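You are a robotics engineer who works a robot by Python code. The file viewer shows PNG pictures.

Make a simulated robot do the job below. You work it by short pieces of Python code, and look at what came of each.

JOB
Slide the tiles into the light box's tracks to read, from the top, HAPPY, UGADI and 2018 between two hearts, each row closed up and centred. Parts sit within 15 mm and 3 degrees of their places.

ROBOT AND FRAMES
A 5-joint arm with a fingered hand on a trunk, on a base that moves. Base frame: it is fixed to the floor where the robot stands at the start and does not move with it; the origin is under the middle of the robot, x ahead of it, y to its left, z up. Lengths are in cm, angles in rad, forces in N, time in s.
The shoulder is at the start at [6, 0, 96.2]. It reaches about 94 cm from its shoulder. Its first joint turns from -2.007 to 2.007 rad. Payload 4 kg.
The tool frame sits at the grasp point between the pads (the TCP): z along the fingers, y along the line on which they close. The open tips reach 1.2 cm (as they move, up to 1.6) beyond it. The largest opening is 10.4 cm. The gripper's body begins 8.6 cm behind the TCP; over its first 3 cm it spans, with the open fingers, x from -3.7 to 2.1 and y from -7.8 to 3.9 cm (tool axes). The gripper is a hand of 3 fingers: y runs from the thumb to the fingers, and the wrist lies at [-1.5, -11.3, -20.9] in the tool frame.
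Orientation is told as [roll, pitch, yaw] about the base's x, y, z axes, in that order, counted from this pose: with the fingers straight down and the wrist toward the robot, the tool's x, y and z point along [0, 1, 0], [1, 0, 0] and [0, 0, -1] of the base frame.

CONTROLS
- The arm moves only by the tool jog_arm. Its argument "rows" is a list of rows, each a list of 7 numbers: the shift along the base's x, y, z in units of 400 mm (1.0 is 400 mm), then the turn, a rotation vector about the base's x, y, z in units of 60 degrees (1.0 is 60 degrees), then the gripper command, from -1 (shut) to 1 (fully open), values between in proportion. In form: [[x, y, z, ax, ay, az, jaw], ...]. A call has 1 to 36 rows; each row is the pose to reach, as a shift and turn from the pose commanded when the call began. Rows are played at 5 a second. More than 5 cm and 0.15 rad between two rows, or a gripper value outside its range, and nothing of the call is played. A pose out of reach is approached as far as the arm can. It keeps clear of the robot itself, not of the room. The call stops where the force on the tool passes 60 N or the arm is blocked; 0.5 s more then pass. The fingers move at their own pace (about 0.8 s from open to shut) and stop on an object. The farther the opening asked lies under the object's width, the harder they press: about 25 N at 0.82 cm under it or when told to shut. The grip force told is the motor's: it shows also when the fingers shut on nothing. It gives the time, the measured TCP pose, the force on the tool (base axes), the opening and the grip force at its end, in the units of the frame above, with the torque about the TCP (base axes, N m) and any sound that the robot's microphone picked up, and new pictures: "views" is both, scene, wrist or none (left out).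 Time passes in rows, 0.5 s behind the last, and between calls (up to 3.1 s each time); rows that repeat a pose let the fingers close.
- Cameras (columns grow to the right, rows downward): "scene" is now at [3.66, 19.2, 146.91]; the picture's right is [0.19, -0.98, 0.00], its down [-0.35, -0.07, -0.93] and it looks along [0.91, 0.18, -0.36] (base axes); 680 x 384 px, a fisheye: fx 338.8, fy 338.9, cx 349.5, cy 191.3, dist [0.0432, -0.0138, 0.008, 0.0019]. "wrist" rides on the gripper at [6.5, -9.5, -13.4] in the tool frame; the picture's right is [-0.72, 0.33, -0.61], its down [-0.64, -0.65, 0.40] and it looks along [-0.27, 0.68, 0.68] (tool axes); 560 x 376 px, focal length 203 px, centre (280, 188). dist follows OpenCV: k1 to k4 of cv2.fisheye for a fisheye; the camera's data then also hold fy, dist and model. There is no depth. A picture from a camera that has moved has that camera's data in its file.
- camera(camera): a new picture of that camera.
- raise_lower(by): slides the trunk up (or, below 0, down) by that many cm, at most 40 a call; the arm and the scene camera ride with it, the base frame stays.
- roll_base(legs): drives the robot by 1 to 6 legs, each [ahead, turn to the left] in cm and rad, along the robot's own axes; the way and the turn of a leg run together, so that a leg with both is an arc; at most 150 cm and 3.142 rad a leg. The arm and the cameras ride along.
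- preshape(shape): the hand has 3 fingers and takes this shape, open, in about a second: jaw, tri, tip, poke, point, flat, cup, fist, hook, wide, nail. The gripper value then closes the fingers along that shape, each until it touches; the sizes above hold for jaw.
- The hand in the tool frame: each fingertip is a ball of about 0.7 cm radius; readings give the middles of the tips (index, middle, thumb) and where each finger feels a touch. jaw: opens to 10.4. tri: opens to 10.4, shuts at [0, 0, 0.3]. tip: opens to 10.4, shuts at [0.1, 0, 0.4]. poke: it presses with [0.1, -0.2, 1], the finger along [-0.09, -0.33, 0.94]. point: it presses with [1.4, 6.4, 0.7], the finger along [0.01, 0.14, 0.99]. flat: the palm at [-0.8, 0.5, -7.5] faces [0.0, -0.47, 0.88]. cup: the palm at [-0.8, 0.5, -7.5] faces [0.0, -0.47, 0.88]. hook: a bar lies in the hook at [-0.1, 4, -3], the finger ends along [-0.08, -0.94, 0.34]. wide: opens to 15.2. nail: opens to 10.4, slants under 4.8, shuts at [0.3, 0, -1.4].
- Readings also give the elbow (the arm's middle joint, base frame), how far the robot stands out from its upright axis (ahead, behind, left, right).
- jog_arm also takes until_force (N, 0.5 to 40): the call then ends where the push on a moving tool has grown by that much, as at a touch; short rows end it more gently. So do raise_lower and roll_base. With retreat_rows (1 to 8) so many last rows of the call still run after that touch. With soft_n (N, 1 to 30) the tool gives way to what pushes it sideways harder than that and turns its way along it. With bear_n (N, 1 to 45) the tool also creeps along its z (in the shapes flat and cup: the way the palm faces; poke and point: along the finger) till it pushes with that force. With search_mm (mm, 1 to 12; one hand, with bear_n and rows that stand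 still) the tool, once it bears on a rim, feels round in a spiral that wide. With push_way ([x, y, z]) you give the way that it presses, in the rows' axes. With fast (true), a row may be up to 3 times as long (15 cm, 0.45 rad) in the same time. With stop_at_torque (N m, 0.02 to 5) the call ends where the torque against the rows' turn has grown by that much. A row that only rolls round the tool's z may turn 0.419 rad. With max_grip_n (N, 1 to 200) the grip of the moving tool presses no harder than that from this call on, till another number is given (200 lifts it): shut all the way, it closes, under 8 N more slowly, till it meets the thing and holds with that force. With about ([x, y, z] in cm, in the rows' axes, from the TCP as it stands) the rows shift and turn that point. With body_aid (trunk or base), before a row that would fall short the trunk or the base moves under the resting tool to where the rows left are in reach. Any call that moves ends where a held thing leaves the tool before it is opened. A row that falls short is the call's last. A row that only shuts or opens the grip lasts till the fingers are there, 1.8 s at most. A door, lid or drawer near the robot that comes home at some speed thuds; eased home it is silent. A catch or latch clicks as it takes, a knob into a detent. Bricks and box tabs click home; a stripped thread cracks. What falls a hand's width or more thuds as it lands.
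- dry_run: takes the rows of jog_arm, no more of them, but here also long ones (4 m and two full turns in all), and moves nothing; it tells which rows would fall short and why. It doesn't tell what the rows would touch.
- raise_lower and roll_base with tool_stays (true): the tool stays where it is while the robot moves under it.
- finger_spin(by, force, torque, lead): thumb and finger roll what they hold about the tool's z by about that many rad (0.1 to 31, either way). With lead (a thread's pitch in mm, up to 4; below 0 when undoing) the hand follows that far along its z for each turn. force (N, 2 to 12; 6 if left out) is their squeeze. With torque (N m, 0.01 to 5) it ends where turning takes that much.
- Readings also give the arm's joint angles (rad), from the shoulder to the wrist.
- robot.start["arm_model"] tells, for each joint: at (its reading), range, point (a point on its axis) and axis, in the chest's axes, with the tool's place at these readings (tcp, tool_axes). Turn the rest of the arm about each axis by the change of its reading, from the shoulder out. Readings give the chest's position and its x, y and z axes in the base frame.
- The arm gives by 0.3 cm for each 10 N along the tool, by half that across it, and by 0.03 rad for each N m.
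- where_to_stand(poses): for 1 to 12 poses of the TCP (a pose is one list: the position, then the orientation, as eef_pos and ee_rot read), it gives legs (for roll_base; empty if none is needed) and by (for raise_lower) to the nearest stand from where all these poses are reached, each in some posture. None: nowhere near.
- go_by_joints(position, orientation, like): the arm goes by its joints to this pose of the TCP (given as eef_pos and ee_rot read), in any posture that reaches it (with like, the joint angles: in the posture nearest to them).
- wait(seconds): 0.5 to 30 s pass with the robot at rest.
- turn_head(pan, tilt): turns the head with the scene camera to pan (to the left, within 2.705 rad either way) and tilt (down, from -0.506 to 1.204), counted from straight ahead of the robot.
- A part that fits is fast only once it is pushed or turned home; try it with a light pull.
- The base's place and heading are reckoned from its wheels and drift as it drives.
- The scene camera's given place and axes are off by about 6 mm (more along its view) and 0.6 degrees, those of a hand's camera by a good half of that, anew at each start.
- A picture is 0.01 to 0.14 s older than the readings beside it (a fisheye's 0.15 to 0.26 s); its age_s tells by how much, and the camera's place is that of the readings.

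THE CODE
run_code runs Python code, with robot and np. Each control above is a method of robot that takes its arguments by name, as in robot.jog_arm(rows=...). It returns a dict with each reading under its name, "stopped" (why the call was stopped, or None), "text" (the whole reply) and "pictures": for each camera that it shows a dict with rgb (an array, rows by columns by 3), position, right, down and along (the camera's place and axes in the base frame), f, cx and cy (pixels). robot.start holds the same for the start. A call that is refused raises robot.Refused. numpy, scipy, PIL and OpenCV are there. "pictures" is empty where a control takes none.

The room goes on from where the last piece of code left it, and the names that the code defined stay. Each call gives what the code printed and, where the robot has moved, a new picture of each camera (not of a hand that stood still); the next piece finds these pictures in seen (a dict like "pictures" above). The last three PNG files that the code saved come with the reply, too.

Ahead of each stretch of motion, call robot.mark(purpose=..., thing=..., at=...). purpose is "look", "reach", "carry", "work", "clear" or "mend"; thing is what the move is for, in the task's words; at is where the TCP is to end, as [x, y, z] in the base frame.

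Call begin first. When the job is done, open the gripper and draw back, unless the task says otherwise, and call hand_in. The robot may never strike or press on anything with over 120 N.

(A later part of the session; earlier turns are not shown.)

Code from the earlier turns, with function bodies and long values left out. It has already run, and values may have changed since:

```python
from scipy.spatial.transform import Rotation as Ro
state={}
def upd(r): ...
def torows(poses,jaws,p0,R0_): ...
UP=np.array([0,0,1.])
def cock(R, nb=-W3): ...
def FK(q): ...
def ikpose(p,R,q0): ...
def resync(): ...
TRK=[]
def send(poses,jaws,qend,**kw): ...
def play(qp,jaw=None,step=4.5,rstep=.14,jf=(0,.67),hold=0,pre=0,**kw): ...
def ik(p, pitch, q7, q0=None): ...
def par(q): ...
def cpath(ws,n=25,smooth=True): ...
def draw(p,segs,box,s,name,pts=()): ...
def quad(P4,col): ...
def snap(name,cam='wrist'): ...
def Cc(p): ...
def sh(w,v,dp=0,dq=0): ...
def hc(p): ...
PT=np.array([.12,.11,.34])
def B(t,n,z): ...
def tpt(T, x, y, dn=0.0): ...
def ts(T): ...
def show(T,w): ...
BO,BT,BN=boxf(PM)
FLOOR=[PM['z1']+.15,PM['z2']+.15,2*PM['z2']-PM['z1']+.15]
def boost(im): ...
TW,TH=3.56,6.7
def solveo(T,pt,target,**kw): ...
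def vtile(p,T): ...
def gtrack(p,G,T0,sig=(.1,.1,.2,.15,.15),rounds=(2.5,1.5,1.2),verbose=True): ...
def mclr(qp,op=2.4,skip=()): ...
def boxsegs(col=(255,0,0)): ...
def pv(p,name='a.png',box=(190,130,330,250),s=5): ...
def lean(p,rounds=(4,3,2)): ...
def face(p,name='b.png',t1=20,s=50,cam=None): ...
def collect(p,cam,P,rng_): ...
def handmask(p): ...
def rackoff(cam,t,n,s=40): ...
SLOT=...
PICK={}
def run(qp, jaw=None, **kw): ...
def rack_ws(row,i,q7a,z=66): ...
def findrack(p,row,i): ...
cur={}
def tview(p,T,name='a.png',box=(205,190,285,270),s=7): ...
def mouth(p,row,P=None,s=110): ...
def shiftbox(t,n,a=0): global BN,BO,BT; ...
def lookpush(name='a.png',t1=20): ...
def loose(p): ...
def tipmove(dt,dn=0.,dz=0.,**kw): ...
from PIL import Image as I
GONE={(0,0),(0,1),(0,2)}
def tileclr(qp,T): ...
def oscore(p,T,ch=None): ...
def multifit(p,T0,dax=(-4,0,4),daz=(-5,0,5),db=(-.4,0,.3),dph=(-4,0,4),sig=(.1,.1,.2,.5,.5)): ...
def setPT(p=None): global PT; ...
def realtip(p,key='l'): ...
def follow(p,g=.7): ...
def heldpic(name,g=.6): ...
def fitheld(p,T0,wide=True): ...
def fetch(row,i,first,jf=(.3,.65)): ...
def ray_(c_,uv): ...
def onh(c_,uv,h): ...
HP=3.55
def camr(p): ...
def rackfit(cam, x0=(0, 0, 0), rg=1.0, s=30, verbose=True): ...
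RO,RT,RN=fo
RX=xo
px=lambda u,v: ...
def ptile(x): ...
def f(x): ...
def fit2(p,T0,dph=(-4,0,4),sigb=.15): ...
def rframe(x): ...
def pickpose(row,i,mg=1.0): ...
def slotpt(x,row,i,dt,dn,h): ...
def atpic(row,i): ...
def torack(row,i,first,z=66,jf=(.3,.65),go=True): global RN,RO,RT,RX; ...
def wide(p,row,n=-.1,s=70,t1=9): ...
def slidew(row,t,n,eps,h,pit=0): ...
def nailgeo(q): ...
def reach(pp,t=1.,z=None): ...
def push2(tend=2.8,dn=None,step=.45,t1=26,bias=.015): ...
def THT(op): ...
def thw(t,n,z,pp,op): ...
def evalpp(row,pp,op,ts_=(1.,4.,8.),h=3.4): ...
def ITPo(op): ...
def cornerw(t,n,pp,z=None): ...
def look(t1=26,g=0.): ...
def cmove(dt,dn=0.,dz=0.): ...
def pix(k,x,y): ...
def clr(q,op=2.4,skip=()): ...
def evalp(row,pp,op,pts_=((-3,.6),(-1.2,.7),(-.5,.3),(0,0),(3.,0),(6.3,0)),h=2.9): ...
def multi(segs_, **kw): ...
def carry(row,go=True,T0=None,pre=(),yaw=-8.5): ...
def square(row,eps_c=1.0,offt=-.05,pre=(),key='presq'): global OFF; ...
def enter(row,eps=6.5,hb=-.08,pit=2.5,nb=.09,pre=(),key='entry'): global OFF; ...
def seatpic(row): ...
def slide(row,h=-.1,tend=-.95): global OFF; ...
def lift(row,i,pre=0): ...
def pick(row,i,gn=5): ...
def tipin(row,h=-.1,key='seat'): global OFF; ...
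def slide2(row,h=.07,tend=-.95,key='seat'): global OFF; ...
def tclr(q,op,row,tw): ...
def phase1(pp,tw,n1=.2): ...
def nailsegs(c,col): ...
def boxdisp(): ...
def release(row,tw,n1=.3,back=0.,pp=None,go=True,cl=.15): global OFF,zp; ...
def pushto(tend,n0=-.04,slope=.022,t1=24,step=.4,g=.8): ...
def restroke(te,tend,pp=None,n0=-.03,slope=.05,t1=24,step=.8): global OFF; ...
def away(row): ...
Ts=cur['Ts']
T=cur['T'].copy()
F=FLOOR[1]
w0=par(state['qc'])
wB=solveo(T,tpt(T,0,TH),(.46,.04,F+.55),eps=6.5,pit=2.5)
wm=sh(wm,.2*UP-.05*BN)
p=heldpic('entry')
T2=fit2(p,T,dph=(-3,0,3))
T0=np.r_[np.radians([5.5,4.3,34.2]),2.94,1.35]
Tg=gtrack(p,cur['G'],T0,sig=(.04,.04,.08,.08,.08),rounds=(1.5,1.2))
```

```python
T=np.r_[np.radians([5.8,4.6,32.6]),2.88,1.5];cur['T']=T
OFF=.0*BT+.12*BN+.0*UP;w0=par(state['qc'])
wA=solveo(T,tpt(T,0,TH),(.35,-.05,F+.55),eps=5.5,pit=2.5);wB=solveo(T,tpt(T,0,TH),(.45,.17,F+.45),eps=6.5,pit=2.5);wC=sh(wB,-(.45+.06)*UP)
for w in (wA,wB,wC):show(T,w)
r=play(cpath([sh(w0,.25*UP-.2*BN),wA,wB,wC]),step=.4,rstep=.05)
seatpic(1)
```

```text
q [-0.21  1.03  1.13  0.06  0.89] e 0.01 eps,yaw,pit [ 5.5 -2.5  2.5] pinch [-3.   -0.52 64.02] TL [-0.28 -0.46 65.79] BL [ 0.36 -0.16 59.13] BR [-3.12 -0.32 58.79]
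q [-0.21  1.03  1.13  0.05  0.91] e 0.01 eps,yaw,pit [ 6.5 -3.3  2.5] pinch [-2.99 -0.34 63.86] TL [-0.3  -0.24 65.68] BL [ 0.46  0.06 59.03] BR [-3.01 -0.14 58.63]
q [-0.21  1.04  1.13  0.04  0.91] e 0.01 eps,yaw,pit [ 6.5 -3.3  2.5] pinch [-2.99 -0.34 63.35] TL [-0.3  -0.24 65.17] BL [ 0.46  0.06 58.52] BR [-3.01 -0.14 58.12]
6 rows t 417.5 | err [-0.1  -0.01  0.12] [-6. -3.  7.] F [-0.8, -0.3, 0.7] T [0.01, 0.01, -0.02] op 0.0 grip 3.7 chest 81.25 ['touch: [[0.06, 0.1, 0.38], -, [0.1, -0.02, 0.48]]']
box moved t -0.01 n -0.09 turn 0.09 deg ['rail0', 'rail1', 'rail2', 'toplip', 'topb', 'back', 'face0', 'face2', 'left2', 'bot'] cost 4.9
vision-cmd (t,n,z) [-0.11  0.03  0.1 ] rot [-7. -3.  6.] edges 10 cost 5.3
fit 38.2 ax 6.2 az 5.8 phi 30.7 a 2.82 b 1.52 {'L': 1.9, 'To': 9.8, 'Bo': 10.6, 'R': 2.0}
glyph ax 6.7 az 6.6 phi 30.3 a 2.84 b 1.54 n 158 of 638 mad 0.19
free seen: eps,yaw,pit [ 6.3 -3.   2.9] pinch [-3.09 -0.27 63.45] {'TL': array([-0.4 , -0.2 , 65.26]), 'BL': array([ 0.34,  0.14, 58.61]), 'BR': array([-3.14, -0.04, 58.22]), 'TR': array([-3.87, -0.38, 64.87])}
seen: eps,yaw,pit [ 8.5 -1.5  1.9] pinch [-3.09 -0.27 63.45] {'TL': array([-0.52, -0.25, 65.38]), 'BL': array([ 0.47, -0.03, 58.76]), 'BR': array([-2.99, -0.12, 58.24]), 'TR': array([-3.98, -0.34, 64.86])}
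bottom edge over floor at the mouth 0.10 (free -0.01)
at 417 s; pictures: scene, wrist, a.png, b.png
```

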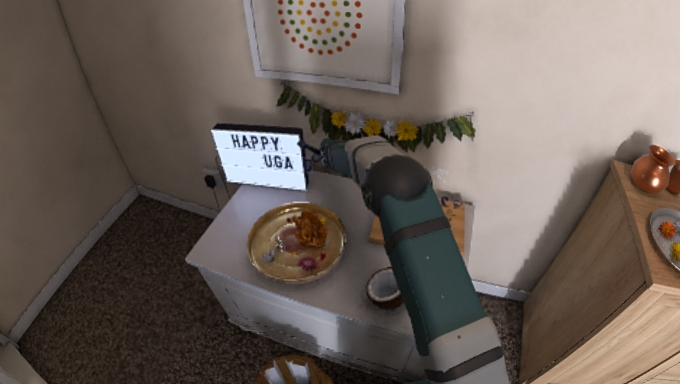

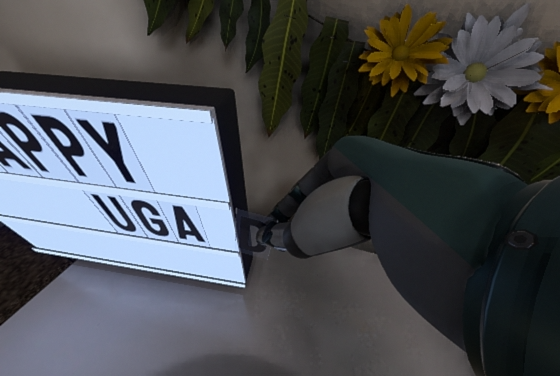

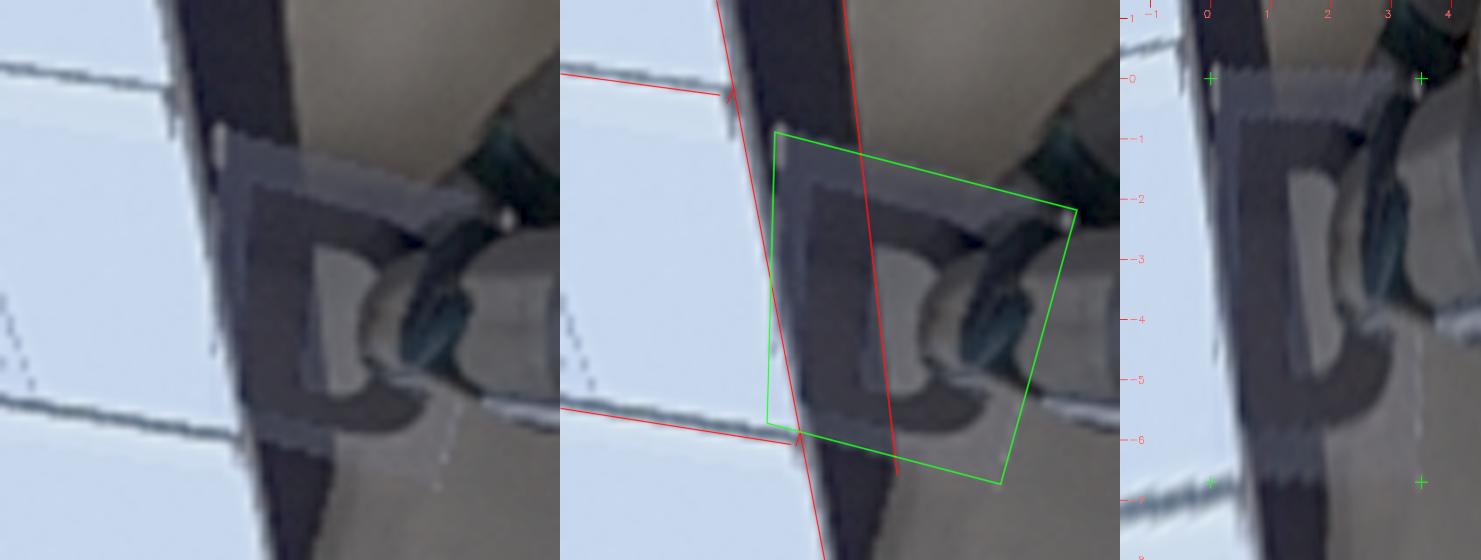

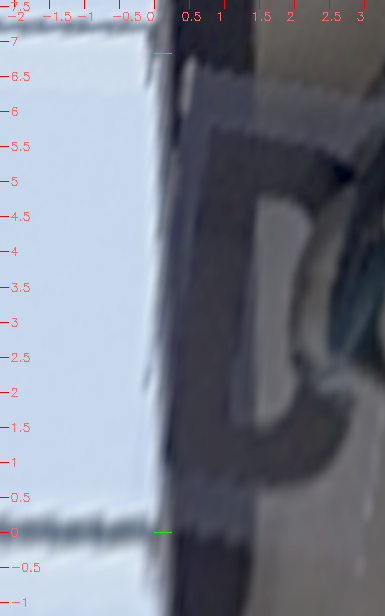

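```python
robot.mark(purpose='carry',thing='tile D into its track',at=[float(x) for x in B(-.9,-.1,FLOOR[1]+5.5)])
tipin(1,h=-.09)
```

```text
q [-0.21  1.06  1.06  0.13  0.92] e 0.01 eps,yaw,pit [ 5.3 -3.8  0. ] pinch [-3.    0.02 63.28] TL [-0.28  0.22 65.04] BL [ 0.34  0.22 58.37] BR [-3.13 -0.02 58.05]
q [-0.22  1.08  1.    0.19  0.86] e 0.01 eps,yaw,pit [ 2.8 -1.4  0. ] pinch [-2.23  0.03 63.48] TL [ 0.57  0.1  65.12] BL [ 0.9   0.1  58.42] BR [-2.59  0.02 58.25]
6 rows t 418.5 | err [-0.64 -0.56 -0.39] [ 28. -55. -35.] F [-0.2, -0.8, 0.3] T [0.0, 0.02, 0.03] op 0.0 grip 4.5 chest 81.24 ['touch: [[0.09, 0.07, 0.42], -, [0.04, -0.02, 0.45]]', "stopped in row 3: the force on the tool changed by as much as was asked; the commanded pose now lies on the row's line, as far along as the tool got"]
box moved t 0.05 n 0.03 turn 0.01 deg ['rail0', 'rail1', 'rail2', 'toplip', 'topb', 'back', 'face0', 'face2', 'left2', 'bot'] cost 6.6
vision-cmd (t,n,z) [-0.02  0.01  0.2 ] rot [ 1. -0.  0.] edges 10 cost 6.5
fit 45.1 ax 6.8 az 6.3 phi 28.3 a 2.91 b 1.39 {'L': 7.8, 'To': 9.7, 'Bo': 8.8, 'R': 1.9}
glyph ax 8.8 az 7.7 phi 27.0 a 2.89 b 1.43 n 179 of 638 mad 0.22
free seen: eps,yaw,pit [ 6.  -3.3  1.8] pinch [-3.13 -0.07 63.32] {'TL': array([-0.42,  0.06, 65.11]), 'BL': array([ 0.27,  0.26, 58.45]), 'BR': array([-3.2 ,  0.06, 58.08]), 'TR': array([-3.9 , -0.15, 64.74])}
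seen: eps,yaw,pit [11.  -0.4  0.9] pinch [-3.13 -0.07 63.32] {'TL': array([-0.55, -0.07, 65.25]), 'BL': array([ 0.73,  0.03, 58.68]), 'BR': array([-2.71,  0.01, 58.01]), 'TR': array([-3.98, -0.09, 64.58])}
bottom edge over floor at the mouth -0.05 (free -0.16)
at 419 s; pictures: scene, wrist, a.png, b.png
```

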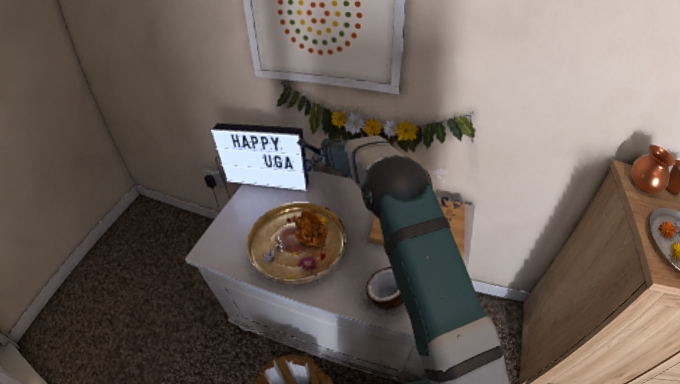

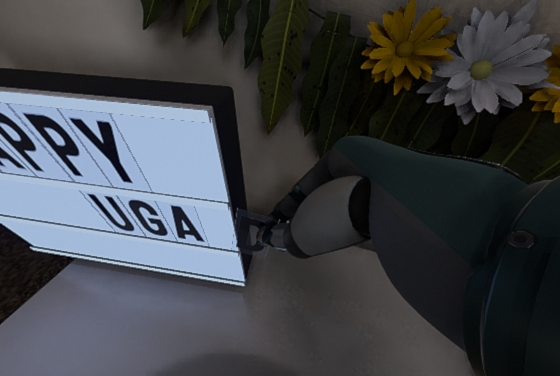

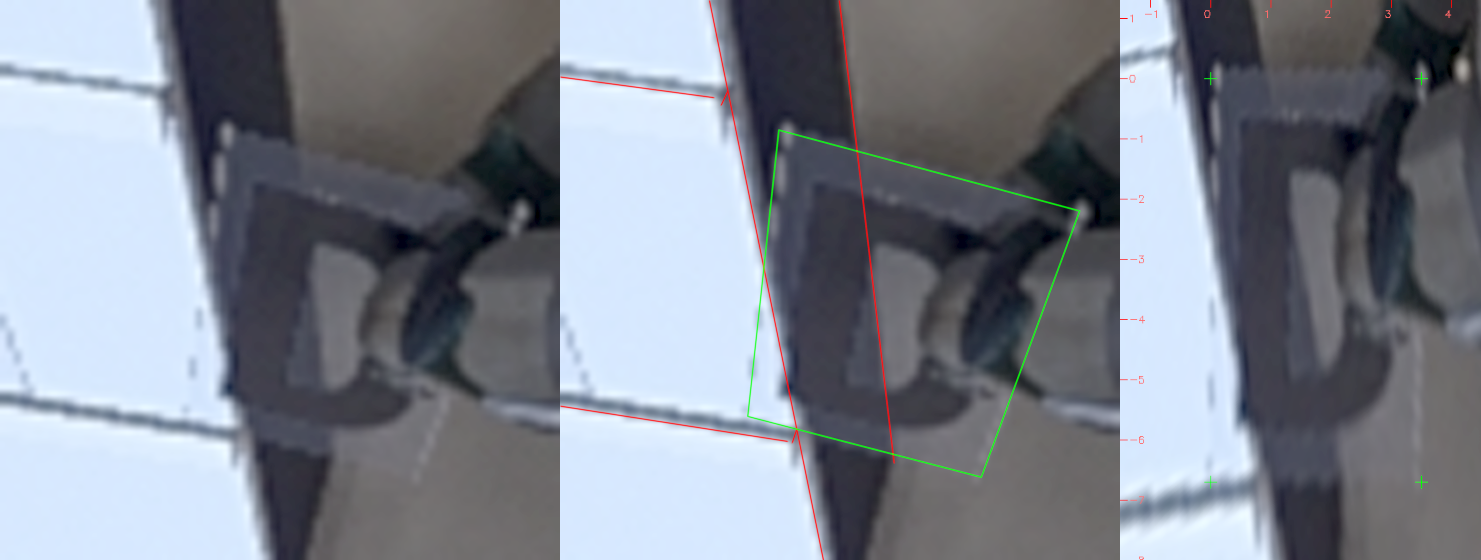

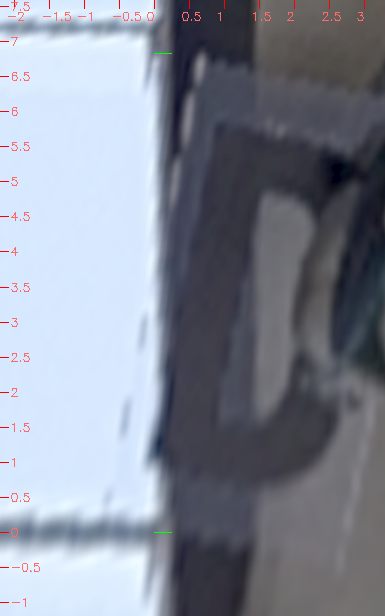

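```python
T=np.r_[np.radians([6.3,5.2,30.8]),2.9,1.43];cur['T']=T;p=cur['seat'];OFF=p['off'].copy()*.7+.3*(.1*BN+.15*UP)
ws=[slidew(1,-3.08,.05,5.5,-.06,.3),slidew(1,-2.75,.07,3.8,-.05,0),slidew(1,-2.3,.07,2.8,-.03,0)]
show(T,par(state['qc']))
for w in ws:show(T,w)
r=play(cpath(ws),step=.3,rstep=.04,until_force=3.)
seatpic(1)
```

```text
q [-0.21  1.05  1.1   0.07  0.91] e 0.01 eps,yaw,pit [ 7.7 -2.6  1.6] pinch [-3.1  -0.07 63.12] TL [-0.42  0.02 64.92] BL [ 0.48  0.21 58.29] BR [-2.98  0.06 57.81]
q [-0.21  1.06  1.05  0.15  0.88] e 0.01 eps,yaw,pit [ 5.5 -1.6  0.3] pinch [-3.06  0.02 63.34] TL [-0.31  0.09 65.04] BL [ 0.33  0.13 58.37] BR [-3.15  0.03 58.03]
q [-0.22  1.07  1.02  0.19  0.85] e 0.01 eps,yaw,pit [ 3.8 -0.2  0. ] pinch [-2.73  0.04 63.45] TL [ 0.07  0.05 65.07] BL [ 0.52  0.05 58.38] BR [-2.98  0.04 58.15]
q [-0.22  1.08  0.99  0.22  0.82] e 0.01 eps,yaw,pit [2.8 0.9 0. ] pinch [-2.28  0.04 63.53] TL [ 0.55 -0.   65.1 ] BL [ 0.88 -0.   58.41] BR [-2.62  0.05 58.24]
6 rows t 420.2 | err [-0.02  0.02  0.14] [ 5. 15. -2.] F [0.5, -0.7, 0.0] T [0.01, 0.03, 0.01] op 0.0 grip 3.9 chest 81.25 ['touch: [[-0.01, 0.13, 0.37], -, [0.1, -0.09, 0.38]]']
box moved t 0.05 n -0.03 turn 0.02 deg ['rail0', 'rail1', 'rail2', 'toplip', 'topb', 'back', 'face0', 'face2', 'left2', 'bot'] cost 7.4
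vision-cmd (t,n,z) [-0.04  0.09  0.14] rot [ 5. 14. -2.] edges 10 cost 7.6
fit 47.3 ax 8.1 az 4.9 phi 28.6 a 2.81 b 1.31 {'L': 10.9, 'To': 7.3, 'Bo': 10.1, 'R': 2.0}
glyph ax 10.1 az 6.5 phi 28.8 a 2.88 b 1.40 n 197 of 638 mad 0.16
free seen: eps,yaw,pit [ 2.6  0.7 -0.8] pinch [-2.34  0.14 63.67] {'TL': array([ 0.5 ,  0.13, 65.23]), 'BL': array([ 0.8 ,  0.04, 58.54]), 'BR': array([-2.7 ,  0.08, 58.38]), 'TR': array([-3.  ,  0.17, 65.07])}
seen: eps,yaw,pit [4.6 3.4 0.1] pinch [-2.34  0.14 63.67] {'TL': array([ 0.39, -0.03, 65.25]), 'BL': array([ 0.92, -0.01, 58.57]), 'BR': array([-2.56,  0.19, 58.29]), 'TR': array([-3.1 ,  0.18, 64.97])}
bottom edge over floor at the mouth -0.09 (free -0.08)
at 420 s; pictures: scene, wrist, a.png, b.png
```

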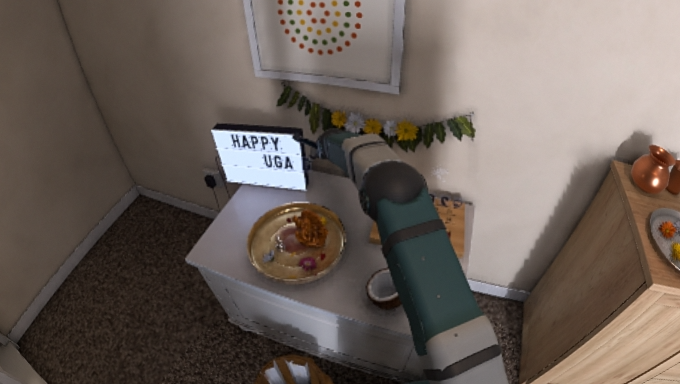

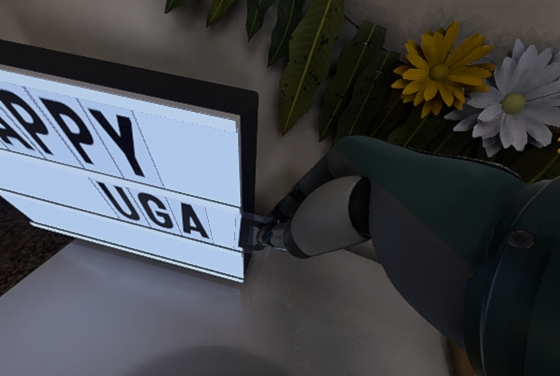

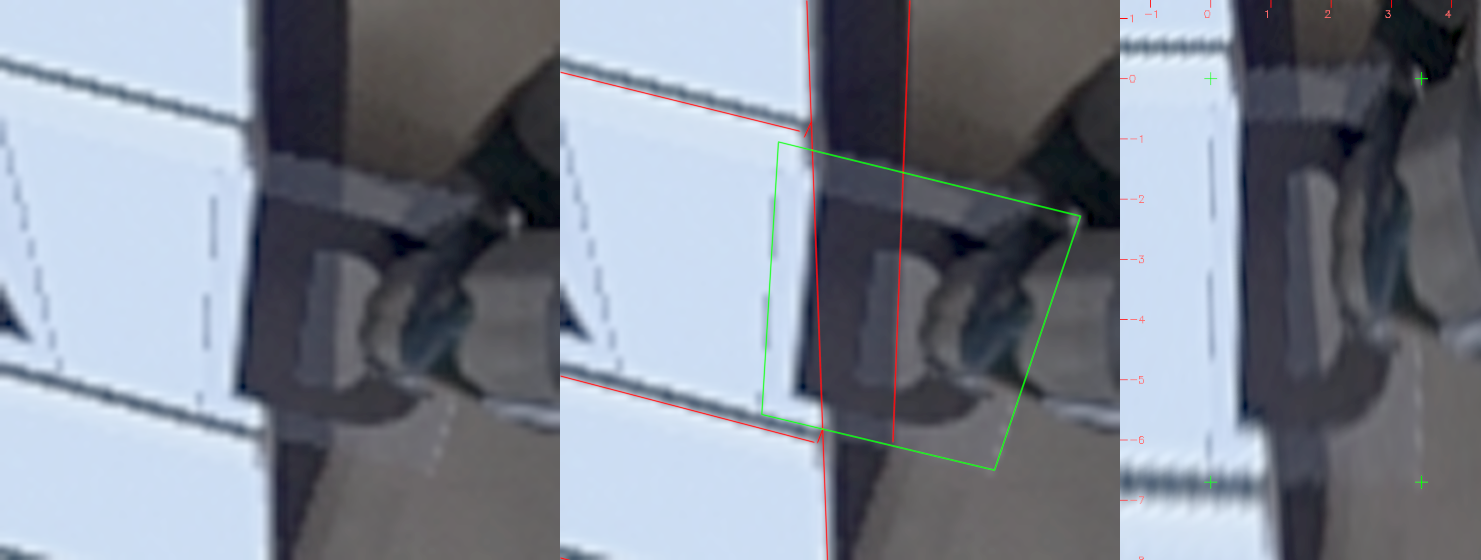

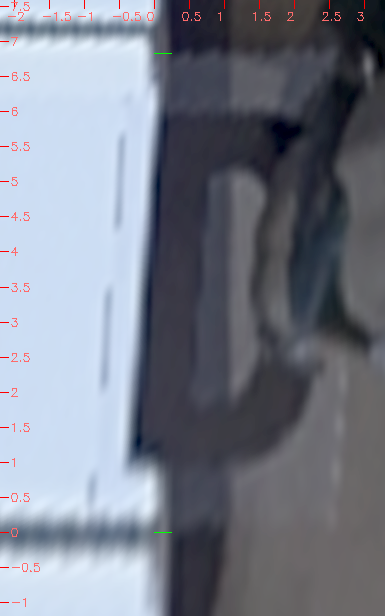

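```python
slide2(1,h=.05,tend=-.9)
```

```text
q [-0.22  1.08  0.99  0.21  0.83] e 0.01 eps,yaw,pit [3.  0.8 0. ] pinch [-2.14 -0.02 63.65] TL [ 0.68 -0.07 65.23] BL [ 1.03 -0.07 58.54] BR [-2.46 -0.01 58.36]
q [-0.24  1.11  0.94  0.25  0.82] e 0.01 eps,yaw,pit [2.6 2.  0. ] pinch [-0.85 -0.11 63.76] TL [ 1.98 -0.21 65.32] BL [ 2.28 -0.21 58.62] BR [-1.21 -0.09 58.46]
7 rows t 421.7 | err [ 0.08 -0.14  0.16] [ 4. 16. -2.] F [-0.4, 0.2, 0.9] T [-0.02, 0.01, -0.02] op 0.0 grip 4.3 chest 81.25 ['touch: [[0.1, 0.13, 0.45], -, [0.07, 0.05, 0.31]]']
box moved t 0.01 n 0.07 turn -0.02 deg ['rail0', 'rail1', 'rail2', 'toplip', 'topb', 'back', 'face0', 'face2', 'left2', 'bot'] cost 7.7
vision-cmd (t,n,z) [-0.05  0.18  0.17] rot [ 4. 16. -2.] edges 10 cost 7.7
seen: eps,yaw,pit [ 2.2  1.8 -0.9] pinch [-0.91  0.03 63.93] {'TL': array([ 1.93, -0.04, 65.47]), 'BL': array([ 2.19, -0.15, 58.78]), 'BR': array([-1.31, -0.03, 58.64]), 'TR': array([-1.57,  0.07, 65.33])}
at 422 s; pictures: scene, wrist, a.png, b.png
```

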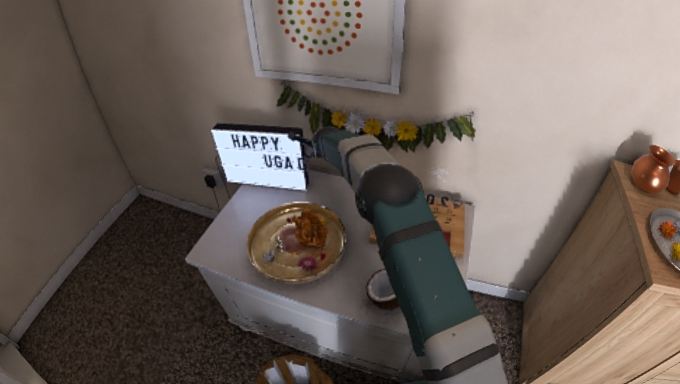

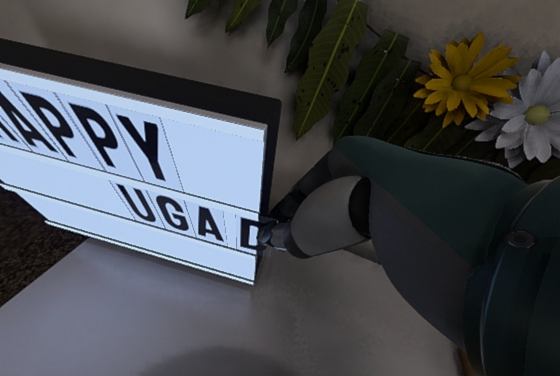

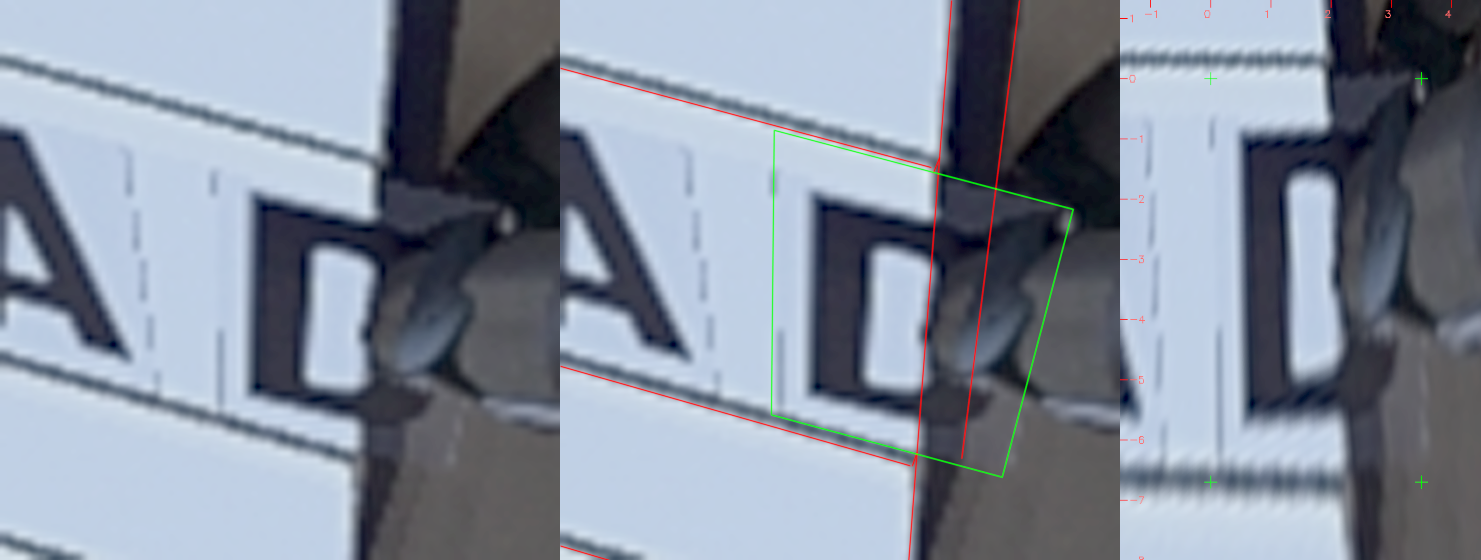

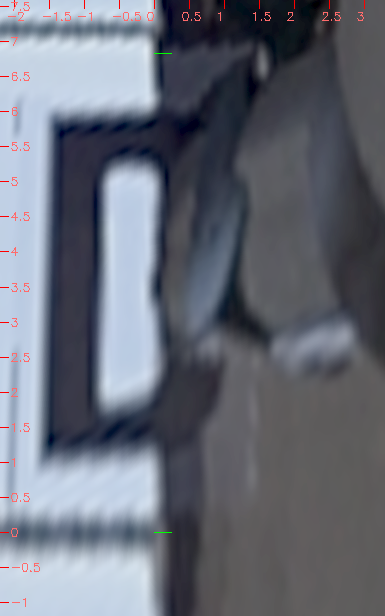

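```python
_send0=send
def send(poses,jaws,qend,**kw):
    p0,R0_=state.pop('true',None) or FK(state['qc'])
    rows=torows(poses,jaws,p0,R0_)
    r=upd(robot.jog_arm(rows=rows,**kw));state['jaw']=float(jaws[-1])
    pe,Re=FK(qend);ep=state['p']-pe;er=Ro.from_matrix(state['R']@Re.T).as_rotvec()
    if r['stopped']: resync()
    else: state['qc']=np.array(qend);TRK.append((qend,ep,er))
    extra=[l for l in r['text'].split('\n') if l.split(':')[0] not in('time','eef_pos','ee_rot','force','torque','opening','finger_force','shape','fingertips','joint angles','elbow',"joints allow a turn about the tool's z of",'trunk travel left (down, up)','robot x, y, heading','stands out','chest position','chest axes','head pan, tilt','stops so far')]
    print(len(rows),'rows t',r['time'],'| err',ep,(er*1000).round(0),'F',r['force'],'T',r['torque'],'op',r['opening'],'grip',r['finger_force'],'chest',r['chest position'][2],extra)
    return r
def rebook(dp,dr):
    P_,R=FK(state['qc']);P2=P_+np.array(dp);R2=Ro.from_rotvec(np.array(dr)/1000).as_matrix()@R
    state['qc']=ikpose(P2,R2,state['qc']);state['true']=(P2,R2);P3,R3=FK(state['qc']);print('left',P3-P2,Ro.from_matrix(R3@R2.T).as_rotvec()*1000)
rebook([-.04,-.03,.18],[10,15,-5.5])
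release(1,-1.5,cl=.1)
```

```text
left [ 0.    0.01 -0.  ] [-1.14  0.12 -1.25]
28 {'box': (1.4, 'i2'), 'wall': (2.4, 'i2'), 'idol': (2.3, 'cam'), 'plate': (4.6, 'thumb'), 'table': (7.2, 'thumb'), 'coco': (19.7, 'wr')} (0.75, 'i1') reach [0.08 0.93] 0.73 ramp 46
28 rows t 427.6 | err [ 0.01 -0.07 -0.25] [-7.  3.  2.] F [0.2, -0.1, -0.3] T [0.02, -0.04, 0.02] op 9.58 grip 0.0 chest 81.25 []
box moved t 0.05 n -0.01 turn 0.03 deg ['rail0', 'rail1', 'rail2', 'back', 'left1', 'face2', 'left2', 'bot'] cost 14.8
vision-cmd (t,n,z) [-0.09  0.12 -0.22] rot [-6.  3.  3.] edges 8 cost 14.8
nail corner [-0.59 -0.06 61.03] by reading [-0.72 -0.1  60.97] tips [-0.01  5.33  0.42]
box from start: end t 2.42 n 0.68, middle t 2.43 n 0.59, turn 0.4
at 428 s; pictures: scene, wrist, a.png
```

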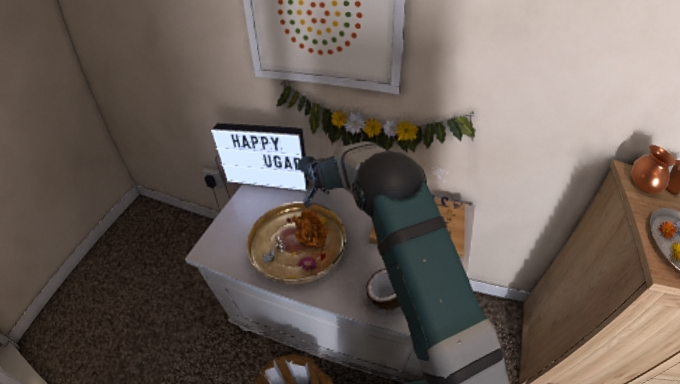

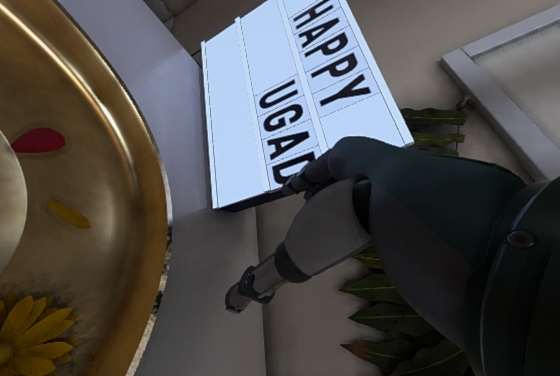

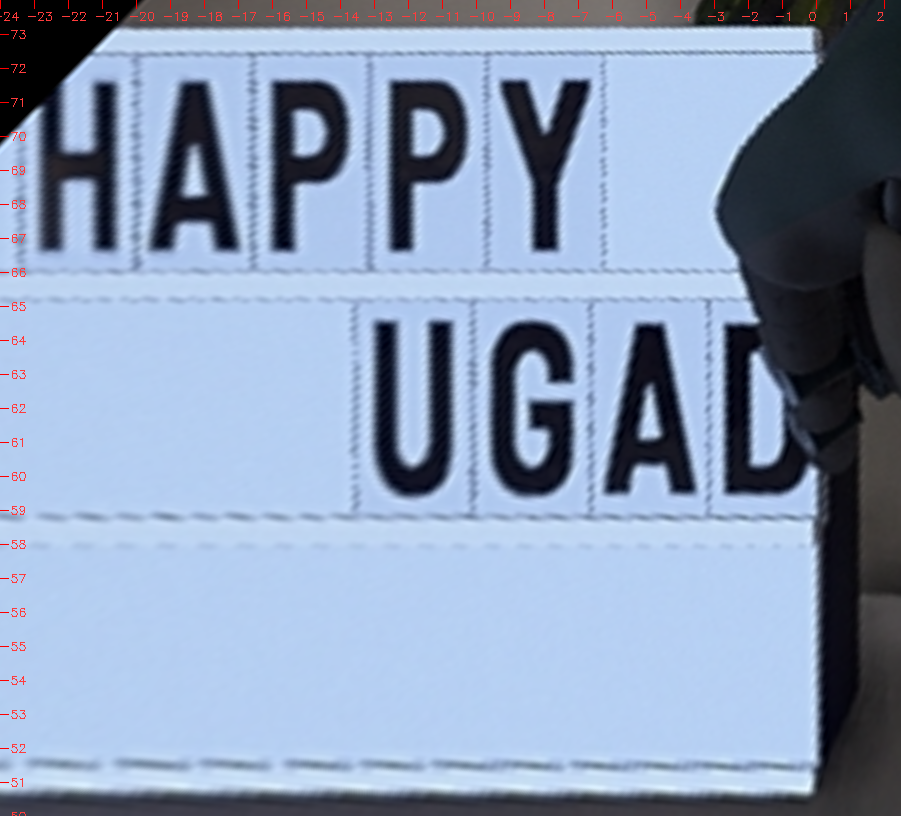

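```python
def pushto(tend,n0=-.03,slope=.05,t1=24,step=.7,g=.9):
    t,n,z=cur['nc'];o=cur['push']['off'];d0=max(-.1-t,.25) if t<0 else .3
    et,en=(.07-o@BT),(.08-o@BN)   # the hand's error drifts back to its mean
    ws=[cmove(d0,n0-n-.3*en),cmove(tend-t-et,n0-n-en+slope*(tend-t-d0))]
    r=play(cpath(ws),step=step);look(t1=t1,g=g);boxdisp()
pushto(2.8)
```

```text
6 rows t 429.2 | err [ 0.02 -0.03 -0.16] [-6.  5.  4.] F [0.1, 0.6, 0.5] T [0.0, -0.01, 0.01] op 9.58 grip 0.0 chest 81.25 ['touch: [[-0.54, 6.01, 0.74], -, -]']
box moved t -0.05 n 0.09 turn 0.28 deg ['rail0', 'rail1', 'rail2', 'back', 'left1', 'face2', 'left2', 'bot'] cost 14.8
vision-cmd (t,n,z) [ 0.01  0.04 -0.24] rot [-5.  6.  4.] edges 8 cost 14.9
nail corner [ 2.8  0.  61. ] by reading [ 2.67 -0.04 60.94] tips [-0.01  5.33  0.42]
box from start: end t 2.38 n 0.76, middle t 2.39 n 0.60, turn 0.6
at 429 s; pictures: scene, wrist, a.png
```

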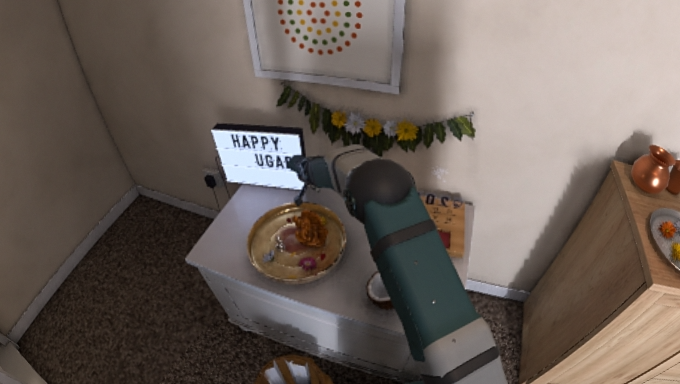

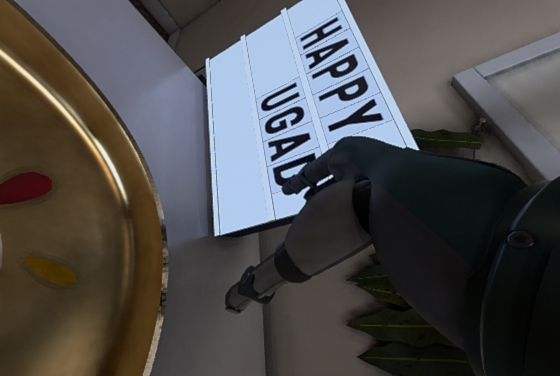

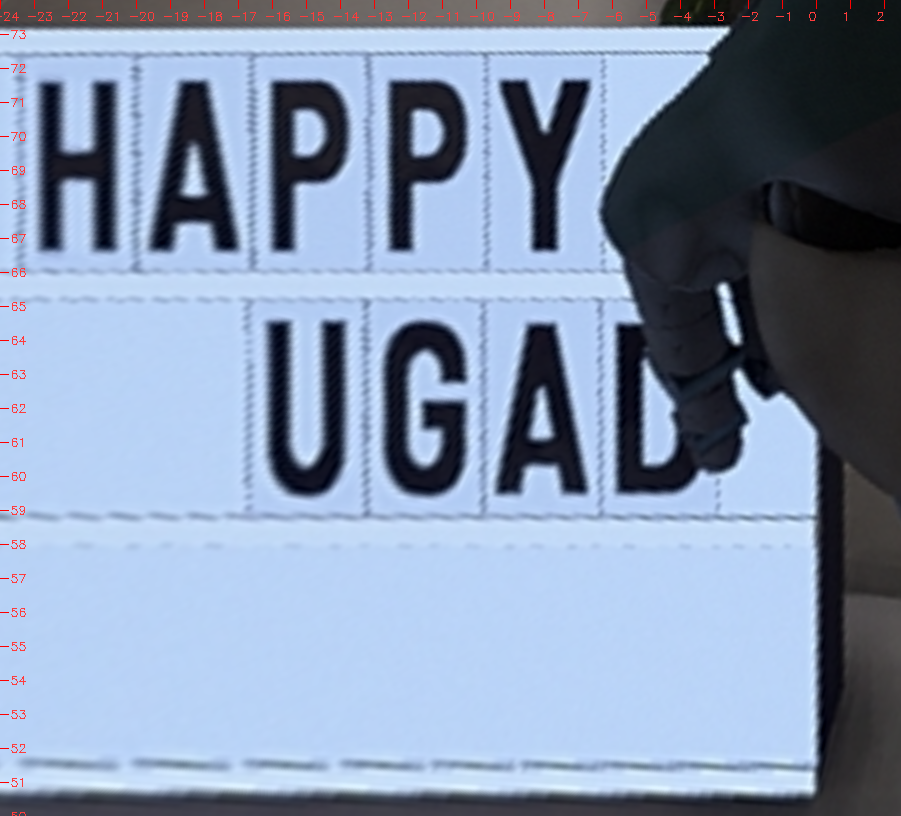

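```python
def fetch(row,i,fromrow=None):
    first=away(row if fromrow is None else fromrow);ws,wg=rack_ws(row,i,first[-1][4]);qp=cpath(first+ws);c_=mclr(qp[:75],9.6,skip=('i1',));c2=mclr(qp,3.)
    assert min(v[0] for v in list(c_.values())+list(c2.values()))>.5,(c_,c2)
    torack(row,i,first)
fetch(1,4)
```

```text
{'box': (2.1, 'mid'), 'wall': (3.3, 'wr'), 'idol': (2.3, 'cam'), 'plate': (5.3, 'thumb'), 'table': (7.8, 'thumb'), 'coco': (15.9, 'i3')}
lowest tip over the rack 59.7
22 rows t 433.9 | err [-0.01  0.04 -0.16] [ 3.  1. 13.] F [0.2, -0.3, 0.3] T [-0.02, 0.0, -0.01] op 2.54 grip 0.1 chest 81.25 []
rack at t 0.48 n -1.52 turn 4.67 deg, 12 labels, rms 0.03
rack at t 0.50 n -1.42 turn 5.32 deg, 12 labels, rms 0.03
4 rows t 435.1 | err [ 0.03 -0.17 -0.24] [ 2. -2. 10.] F [0.2, 0.0, -0.1] T [0.01, 0.0, 0.0] op 2.54 grip 0.0 chest 81.25 []
rack at t 0.57 n -1.58 turn 4.68 deg, 11 labels, rms 0.04
pinch from slot middle [0.94 0.02 3.66] read h 3.42 [0.04 2.06 0.4 ] [-0.02 -2.16  0.28]
at 435 s; pictures: scene, wrist, a.png
```

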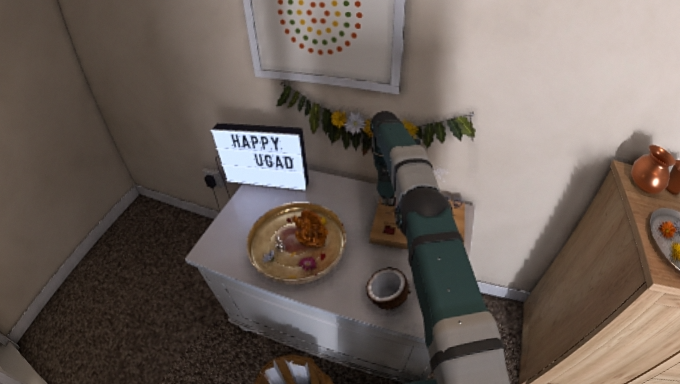

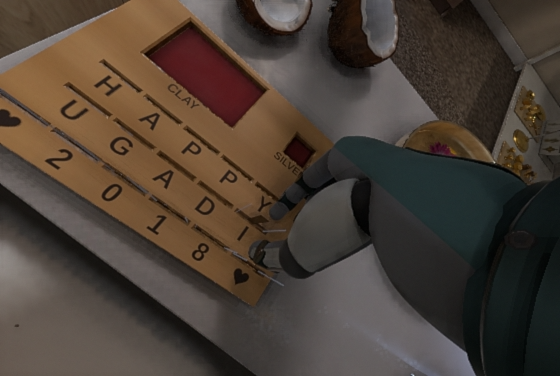

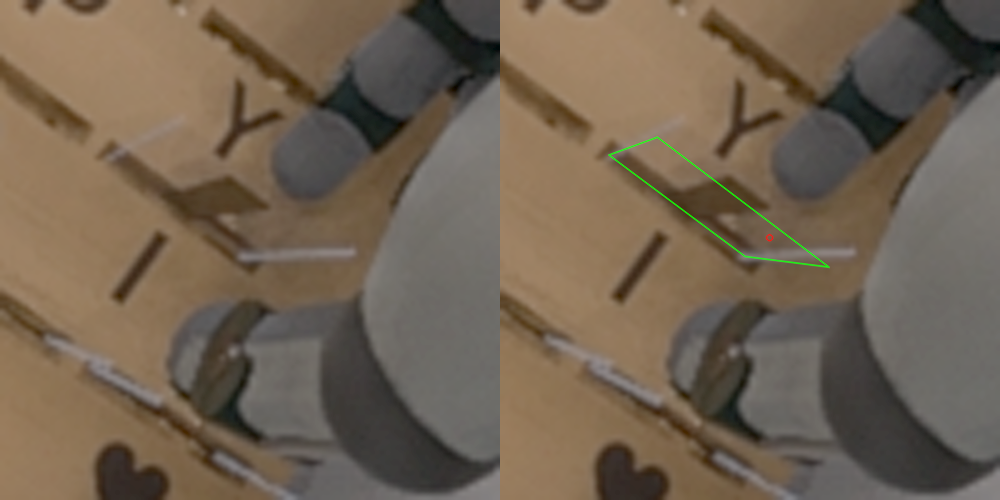

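```python
ok=pick(1,4);print(ok)
if ok: carry(1,T0=np.r_[np.radians([4.7,4.0,cur['phi0']+2.5]),2.85,1.33])
```

```text
cock [24.3 24.2  0.6  5.5]
2 rows t 436.7 | err [-0.1  -0.12 -0.23] [ 4. -0. 11.] F [-0.2, 1.4, 1.1] T [0.05, 0.09, -0.02] op 0.02 grip 5.1 chest 81.24 ['touch: [[0.17, -0.13, 0.63], -, [0.04, -0.66, -0.58]]']
[[0.13, 0.32, 0.5], [-0.94, -0.3, -4.82], [0.09, -1.02, 0.26]]
8 rows t 438.8 | err [ 0.02  0.09 -0.14] [ 2. -0.  5.] F [1.0, 0.6, 0.5] T [0.03, -0.01, 0.03] op 0.02 grip 4.8 chest 81.25 []
[[0.24, 0.07, 0.26], [-0.85, -0.46, -5.06], [-0.04, -0.71, 0.35]]
rack at t 0.89 n -2.16 turn 8.30 deg, 12 labels, rms 0.03
False
at 439 s; pictures: scene, wrist, b.png
```

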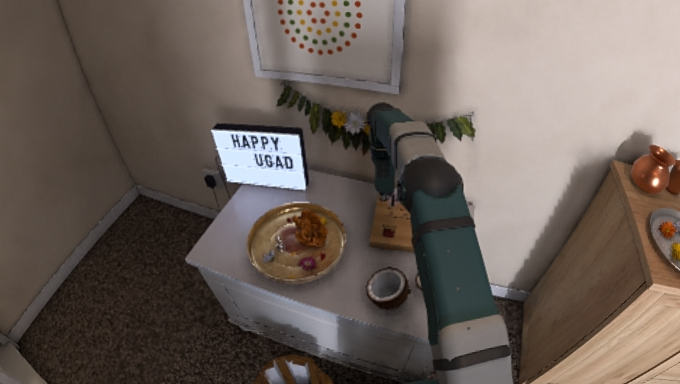

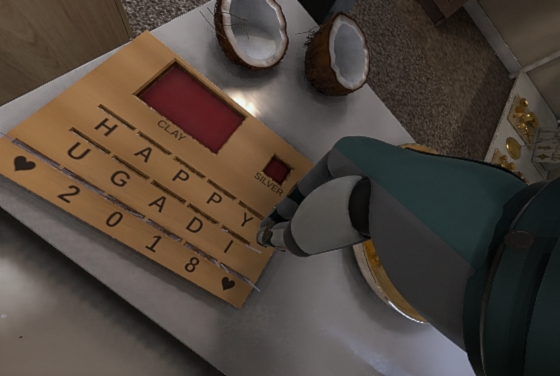

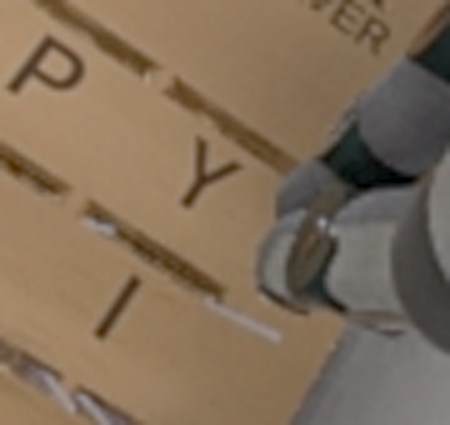

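```python
print(SLOT[2],SLOT[0],RN,RT,RO)
p=cur['held'];x,_=rackfit(camr(p),np.array([.89,-2.16,np.radians(8.3)]));x2,_=rackfit(Cc(p),x)
print('rack middle moved',np.linalg.norm(slotpt(x,1,2,0,-4,0)-slotpt(np.zeros(3),1,2,0,-4,0)),'I slot moved',(slotpt(x,1,4,0,0,0)-slotpt(RX,1,4,0,0,0))@np.stack([RT,RN],1))
q_=[slotpt(x2,1,4,a,0,h) for a,h in((-1.72,0),(1.72,0),(1.72,4.8),(-1.72,4.8))]
I.fromarray(boost(np.hstack([draw(Cc(p),[],(195,195,305,305),6,None),draw(Cc(p),quad(q_,(0,255,0)),(195,195,305,305),6,None)]))).save('a.png')
s=seen['scene'];I.fromarray(boost(draw(s,[],(355,165,435,255),9,None))).save('b.png')
```

```text
[('heart', 2.68, 17.12), ('2', 6.98, 17.12), ('0', 11.28, 17.12), ('1', 15.579999999999998, 17.12), ('8', 19.88, 17.12), ('heart', 24.18, 17.12)] [('H', 4.83, 10.28), ('A', 9.129999999999999, 10.28), ('P', 13.43, 10.28), ('P', 17.729999999999997, 10.28), ('Y', 22.03, 10.28)] [ 0.77 -0.63  0.  ] [0.63 0.77 0.  ] [ 97.87 -16.36  53.59]
rack at t 0.89 n -2.17 turn 8.33 deg, 12 labels, rms 0.03
rack at t 0.78 n -2.18 turn 8.06 deg, 12 labels, rms 0.00
rack middle moved 2.1519258349110757 I slot moved [ 0.45 -1.15]
at 439 s; pictures: a.png, b.png
```

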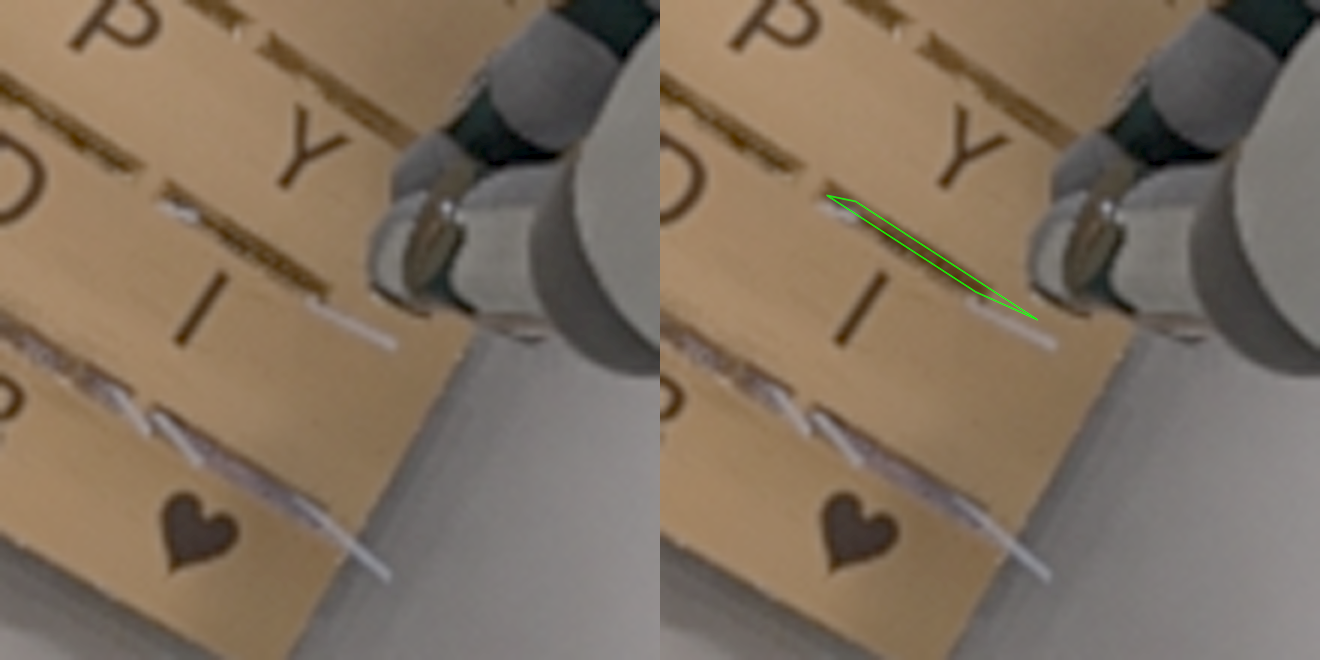

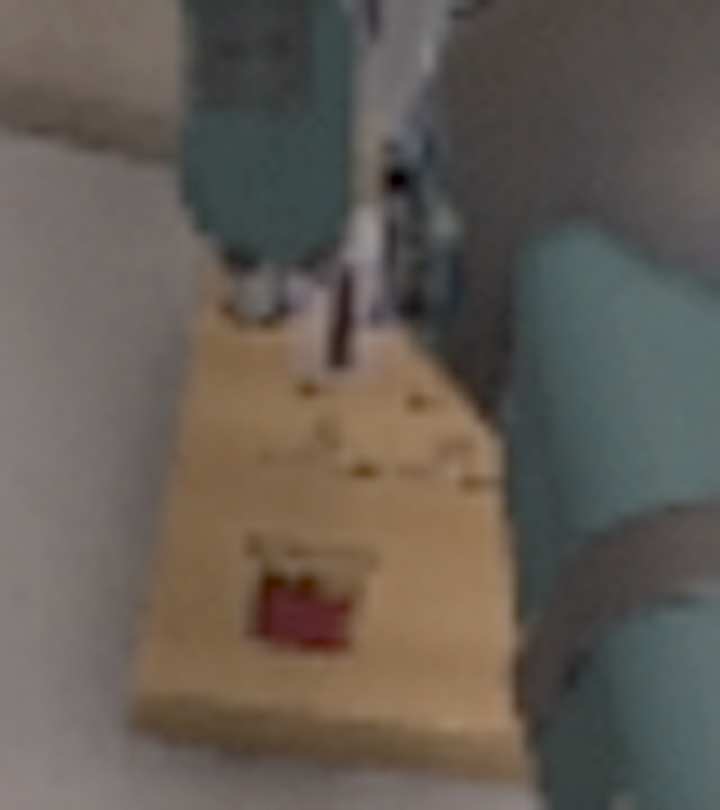

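```python
RX=x.copy();RO,RT,RN=rframe(RX);GONE.discard((1,4))
for k in [(1,4)]+[(2,i) for i in range(6)]:
    PICK[k]=pickpose(*k);print(k,PICK[k][1].round(2),PICK[k][2].round(1),PICK[k][3].round(2),PICK[k][4])
def pick(row,i,gn=5,n_=-.02):
    nm,tc,n0=SLOT[row][i];GONE.add((row,i));p=cur['at']
    ck=cock(FK(state['qc'])[1],-RN);cur['phi0']=ck[3];print('cock',ck.round(1))
    hz=.6*(p['tp']+p['tR']@PT-RO)[2]+.4*(cur['pin'][2]-.08);dn=n_-cur['pin'][1];dz=HP-hz
    w=sh(par(state['qc']),(dn if abs(dn)>.12 else 0)*RN+(dz if abs(dz)>.15 else 0)*UP);q=ik(w[:3],*w[3:])[0]
    k=int(np.abs(w-par(state['qc'])).max()>.01)
    r=send([FK(q)]*(k+1),[state['jaw']]*k+[-1],q,max_grip_n=gn)
    t=r.get('touch');print(r['fingertips'],'F_n %.1f'%(np.array(r['force'])@RN));assert t and t[0] and t[2]
    return lift(row,i)
def lift(row,i,pre=0):
    nm=SLOT[row][i][0];w=par(state['qc'])
    robot.mark(purpose='carry',thing='tile '+nm,at=[float(x) for x in B(-.9,-.1,FLOOR[row]+5.5)])
    ws=[sh(w,1.0*UP+.03*RN),sh(w,2.0*UP+.03*RN),sh(w,2.7*UP-.05*RN),sh(w,3.4*UP-.7*RN),sh(w,4.1*UP-2.2*RN)]
    qp=cpath(ws);print('wall',mclr(qp,.2)['wall'])
    r=play(qp,step=.8,pre=pre);p=snap('held');cur['held']=p;print(r['fingertips'])
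    I.fromarray(boost(draw(hc(p),[],(205,185,295,270),5,None))).save('b.png')
    x,_=rackfit(camr(p),RX);t=r.get('touch');return bool(t and t[0] and t[2]) and np.linalg.norm((x-RX)*[1,1,15])<.35
setPT();wg=PICK[1,4][1];pre=sh(wg,3.0*UP);qp=cpath([pre]);print(mclr(qp,3.),[((FK(q)[0]+FK(q)[1]@np.array(t)-RO)[2]).round(1) for q in (qp[0],qp[-1]) for t in([0,2,.4],[0,-2,.4])])
```

```text
(1, 4) [122.52  -5.97  57.49   3.42  -2.75] [22.1 22.1 -1.1  6.7] [-0.02  1.36  0.43  1.63 -2.75] (2.6, 'wr')
(2, 0) [113.75 -23.56  57.49   3.22  -2.95] [33.9 32.6 -8.5  4. ] [ 0.29  1.09  0.94  1.19 -2.95] (1.4, 'wr')
(2, 1) [116.31 -20.11  57.49   3.26  -2.95] [30.9 30.3 -5.3  3.2] [ 0.22  1.13  0.86  1.27 -2.95] (1.2, 'cam')
(2, 2) [118.87 -16.65  57.49   3.3   -2.91] [28.4 28.1 -3.7  3.4] [ 0.15  1.2   0.73  1.37 -2.91] (1.1, 'cam')
(2, 3) [121.41 -13.19  57.49   3.28  -2.87] [29.5 29.3 -2.3  3.1] [ 0.09  1.21  0.71  1.36 -2.87] (1.1, 'wr')
(2, 4) [123.96  -9.73  57.49   3.32  -2.91] [27.2 27.   2.8  1.9] [ 0.03  1.35  0.43  1.54 -2.91] (1.0, 'wr')
(2, 5) [126.51  -6.26  57.49   3.26  -2.75] [30.8 30.7 -1.7  3.6] [-0.04  1.36  0.41  1.49 -2.75] (2.4, 'cam')
{'box': (22.1, 'wr'), 'wall': (2.7, 'wr'), 'idol': (15.0, 'mid'), 'plate': (13.2, 'mid'), 'table': (9.0, 'i1'), 'coco': (14.8, 'i3')} [np.float64(6.8), np.float64(8.5), np.float64(5.8), np.float64(7.3)]
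at 439 s; pictures: none, as the robot has not moved
```

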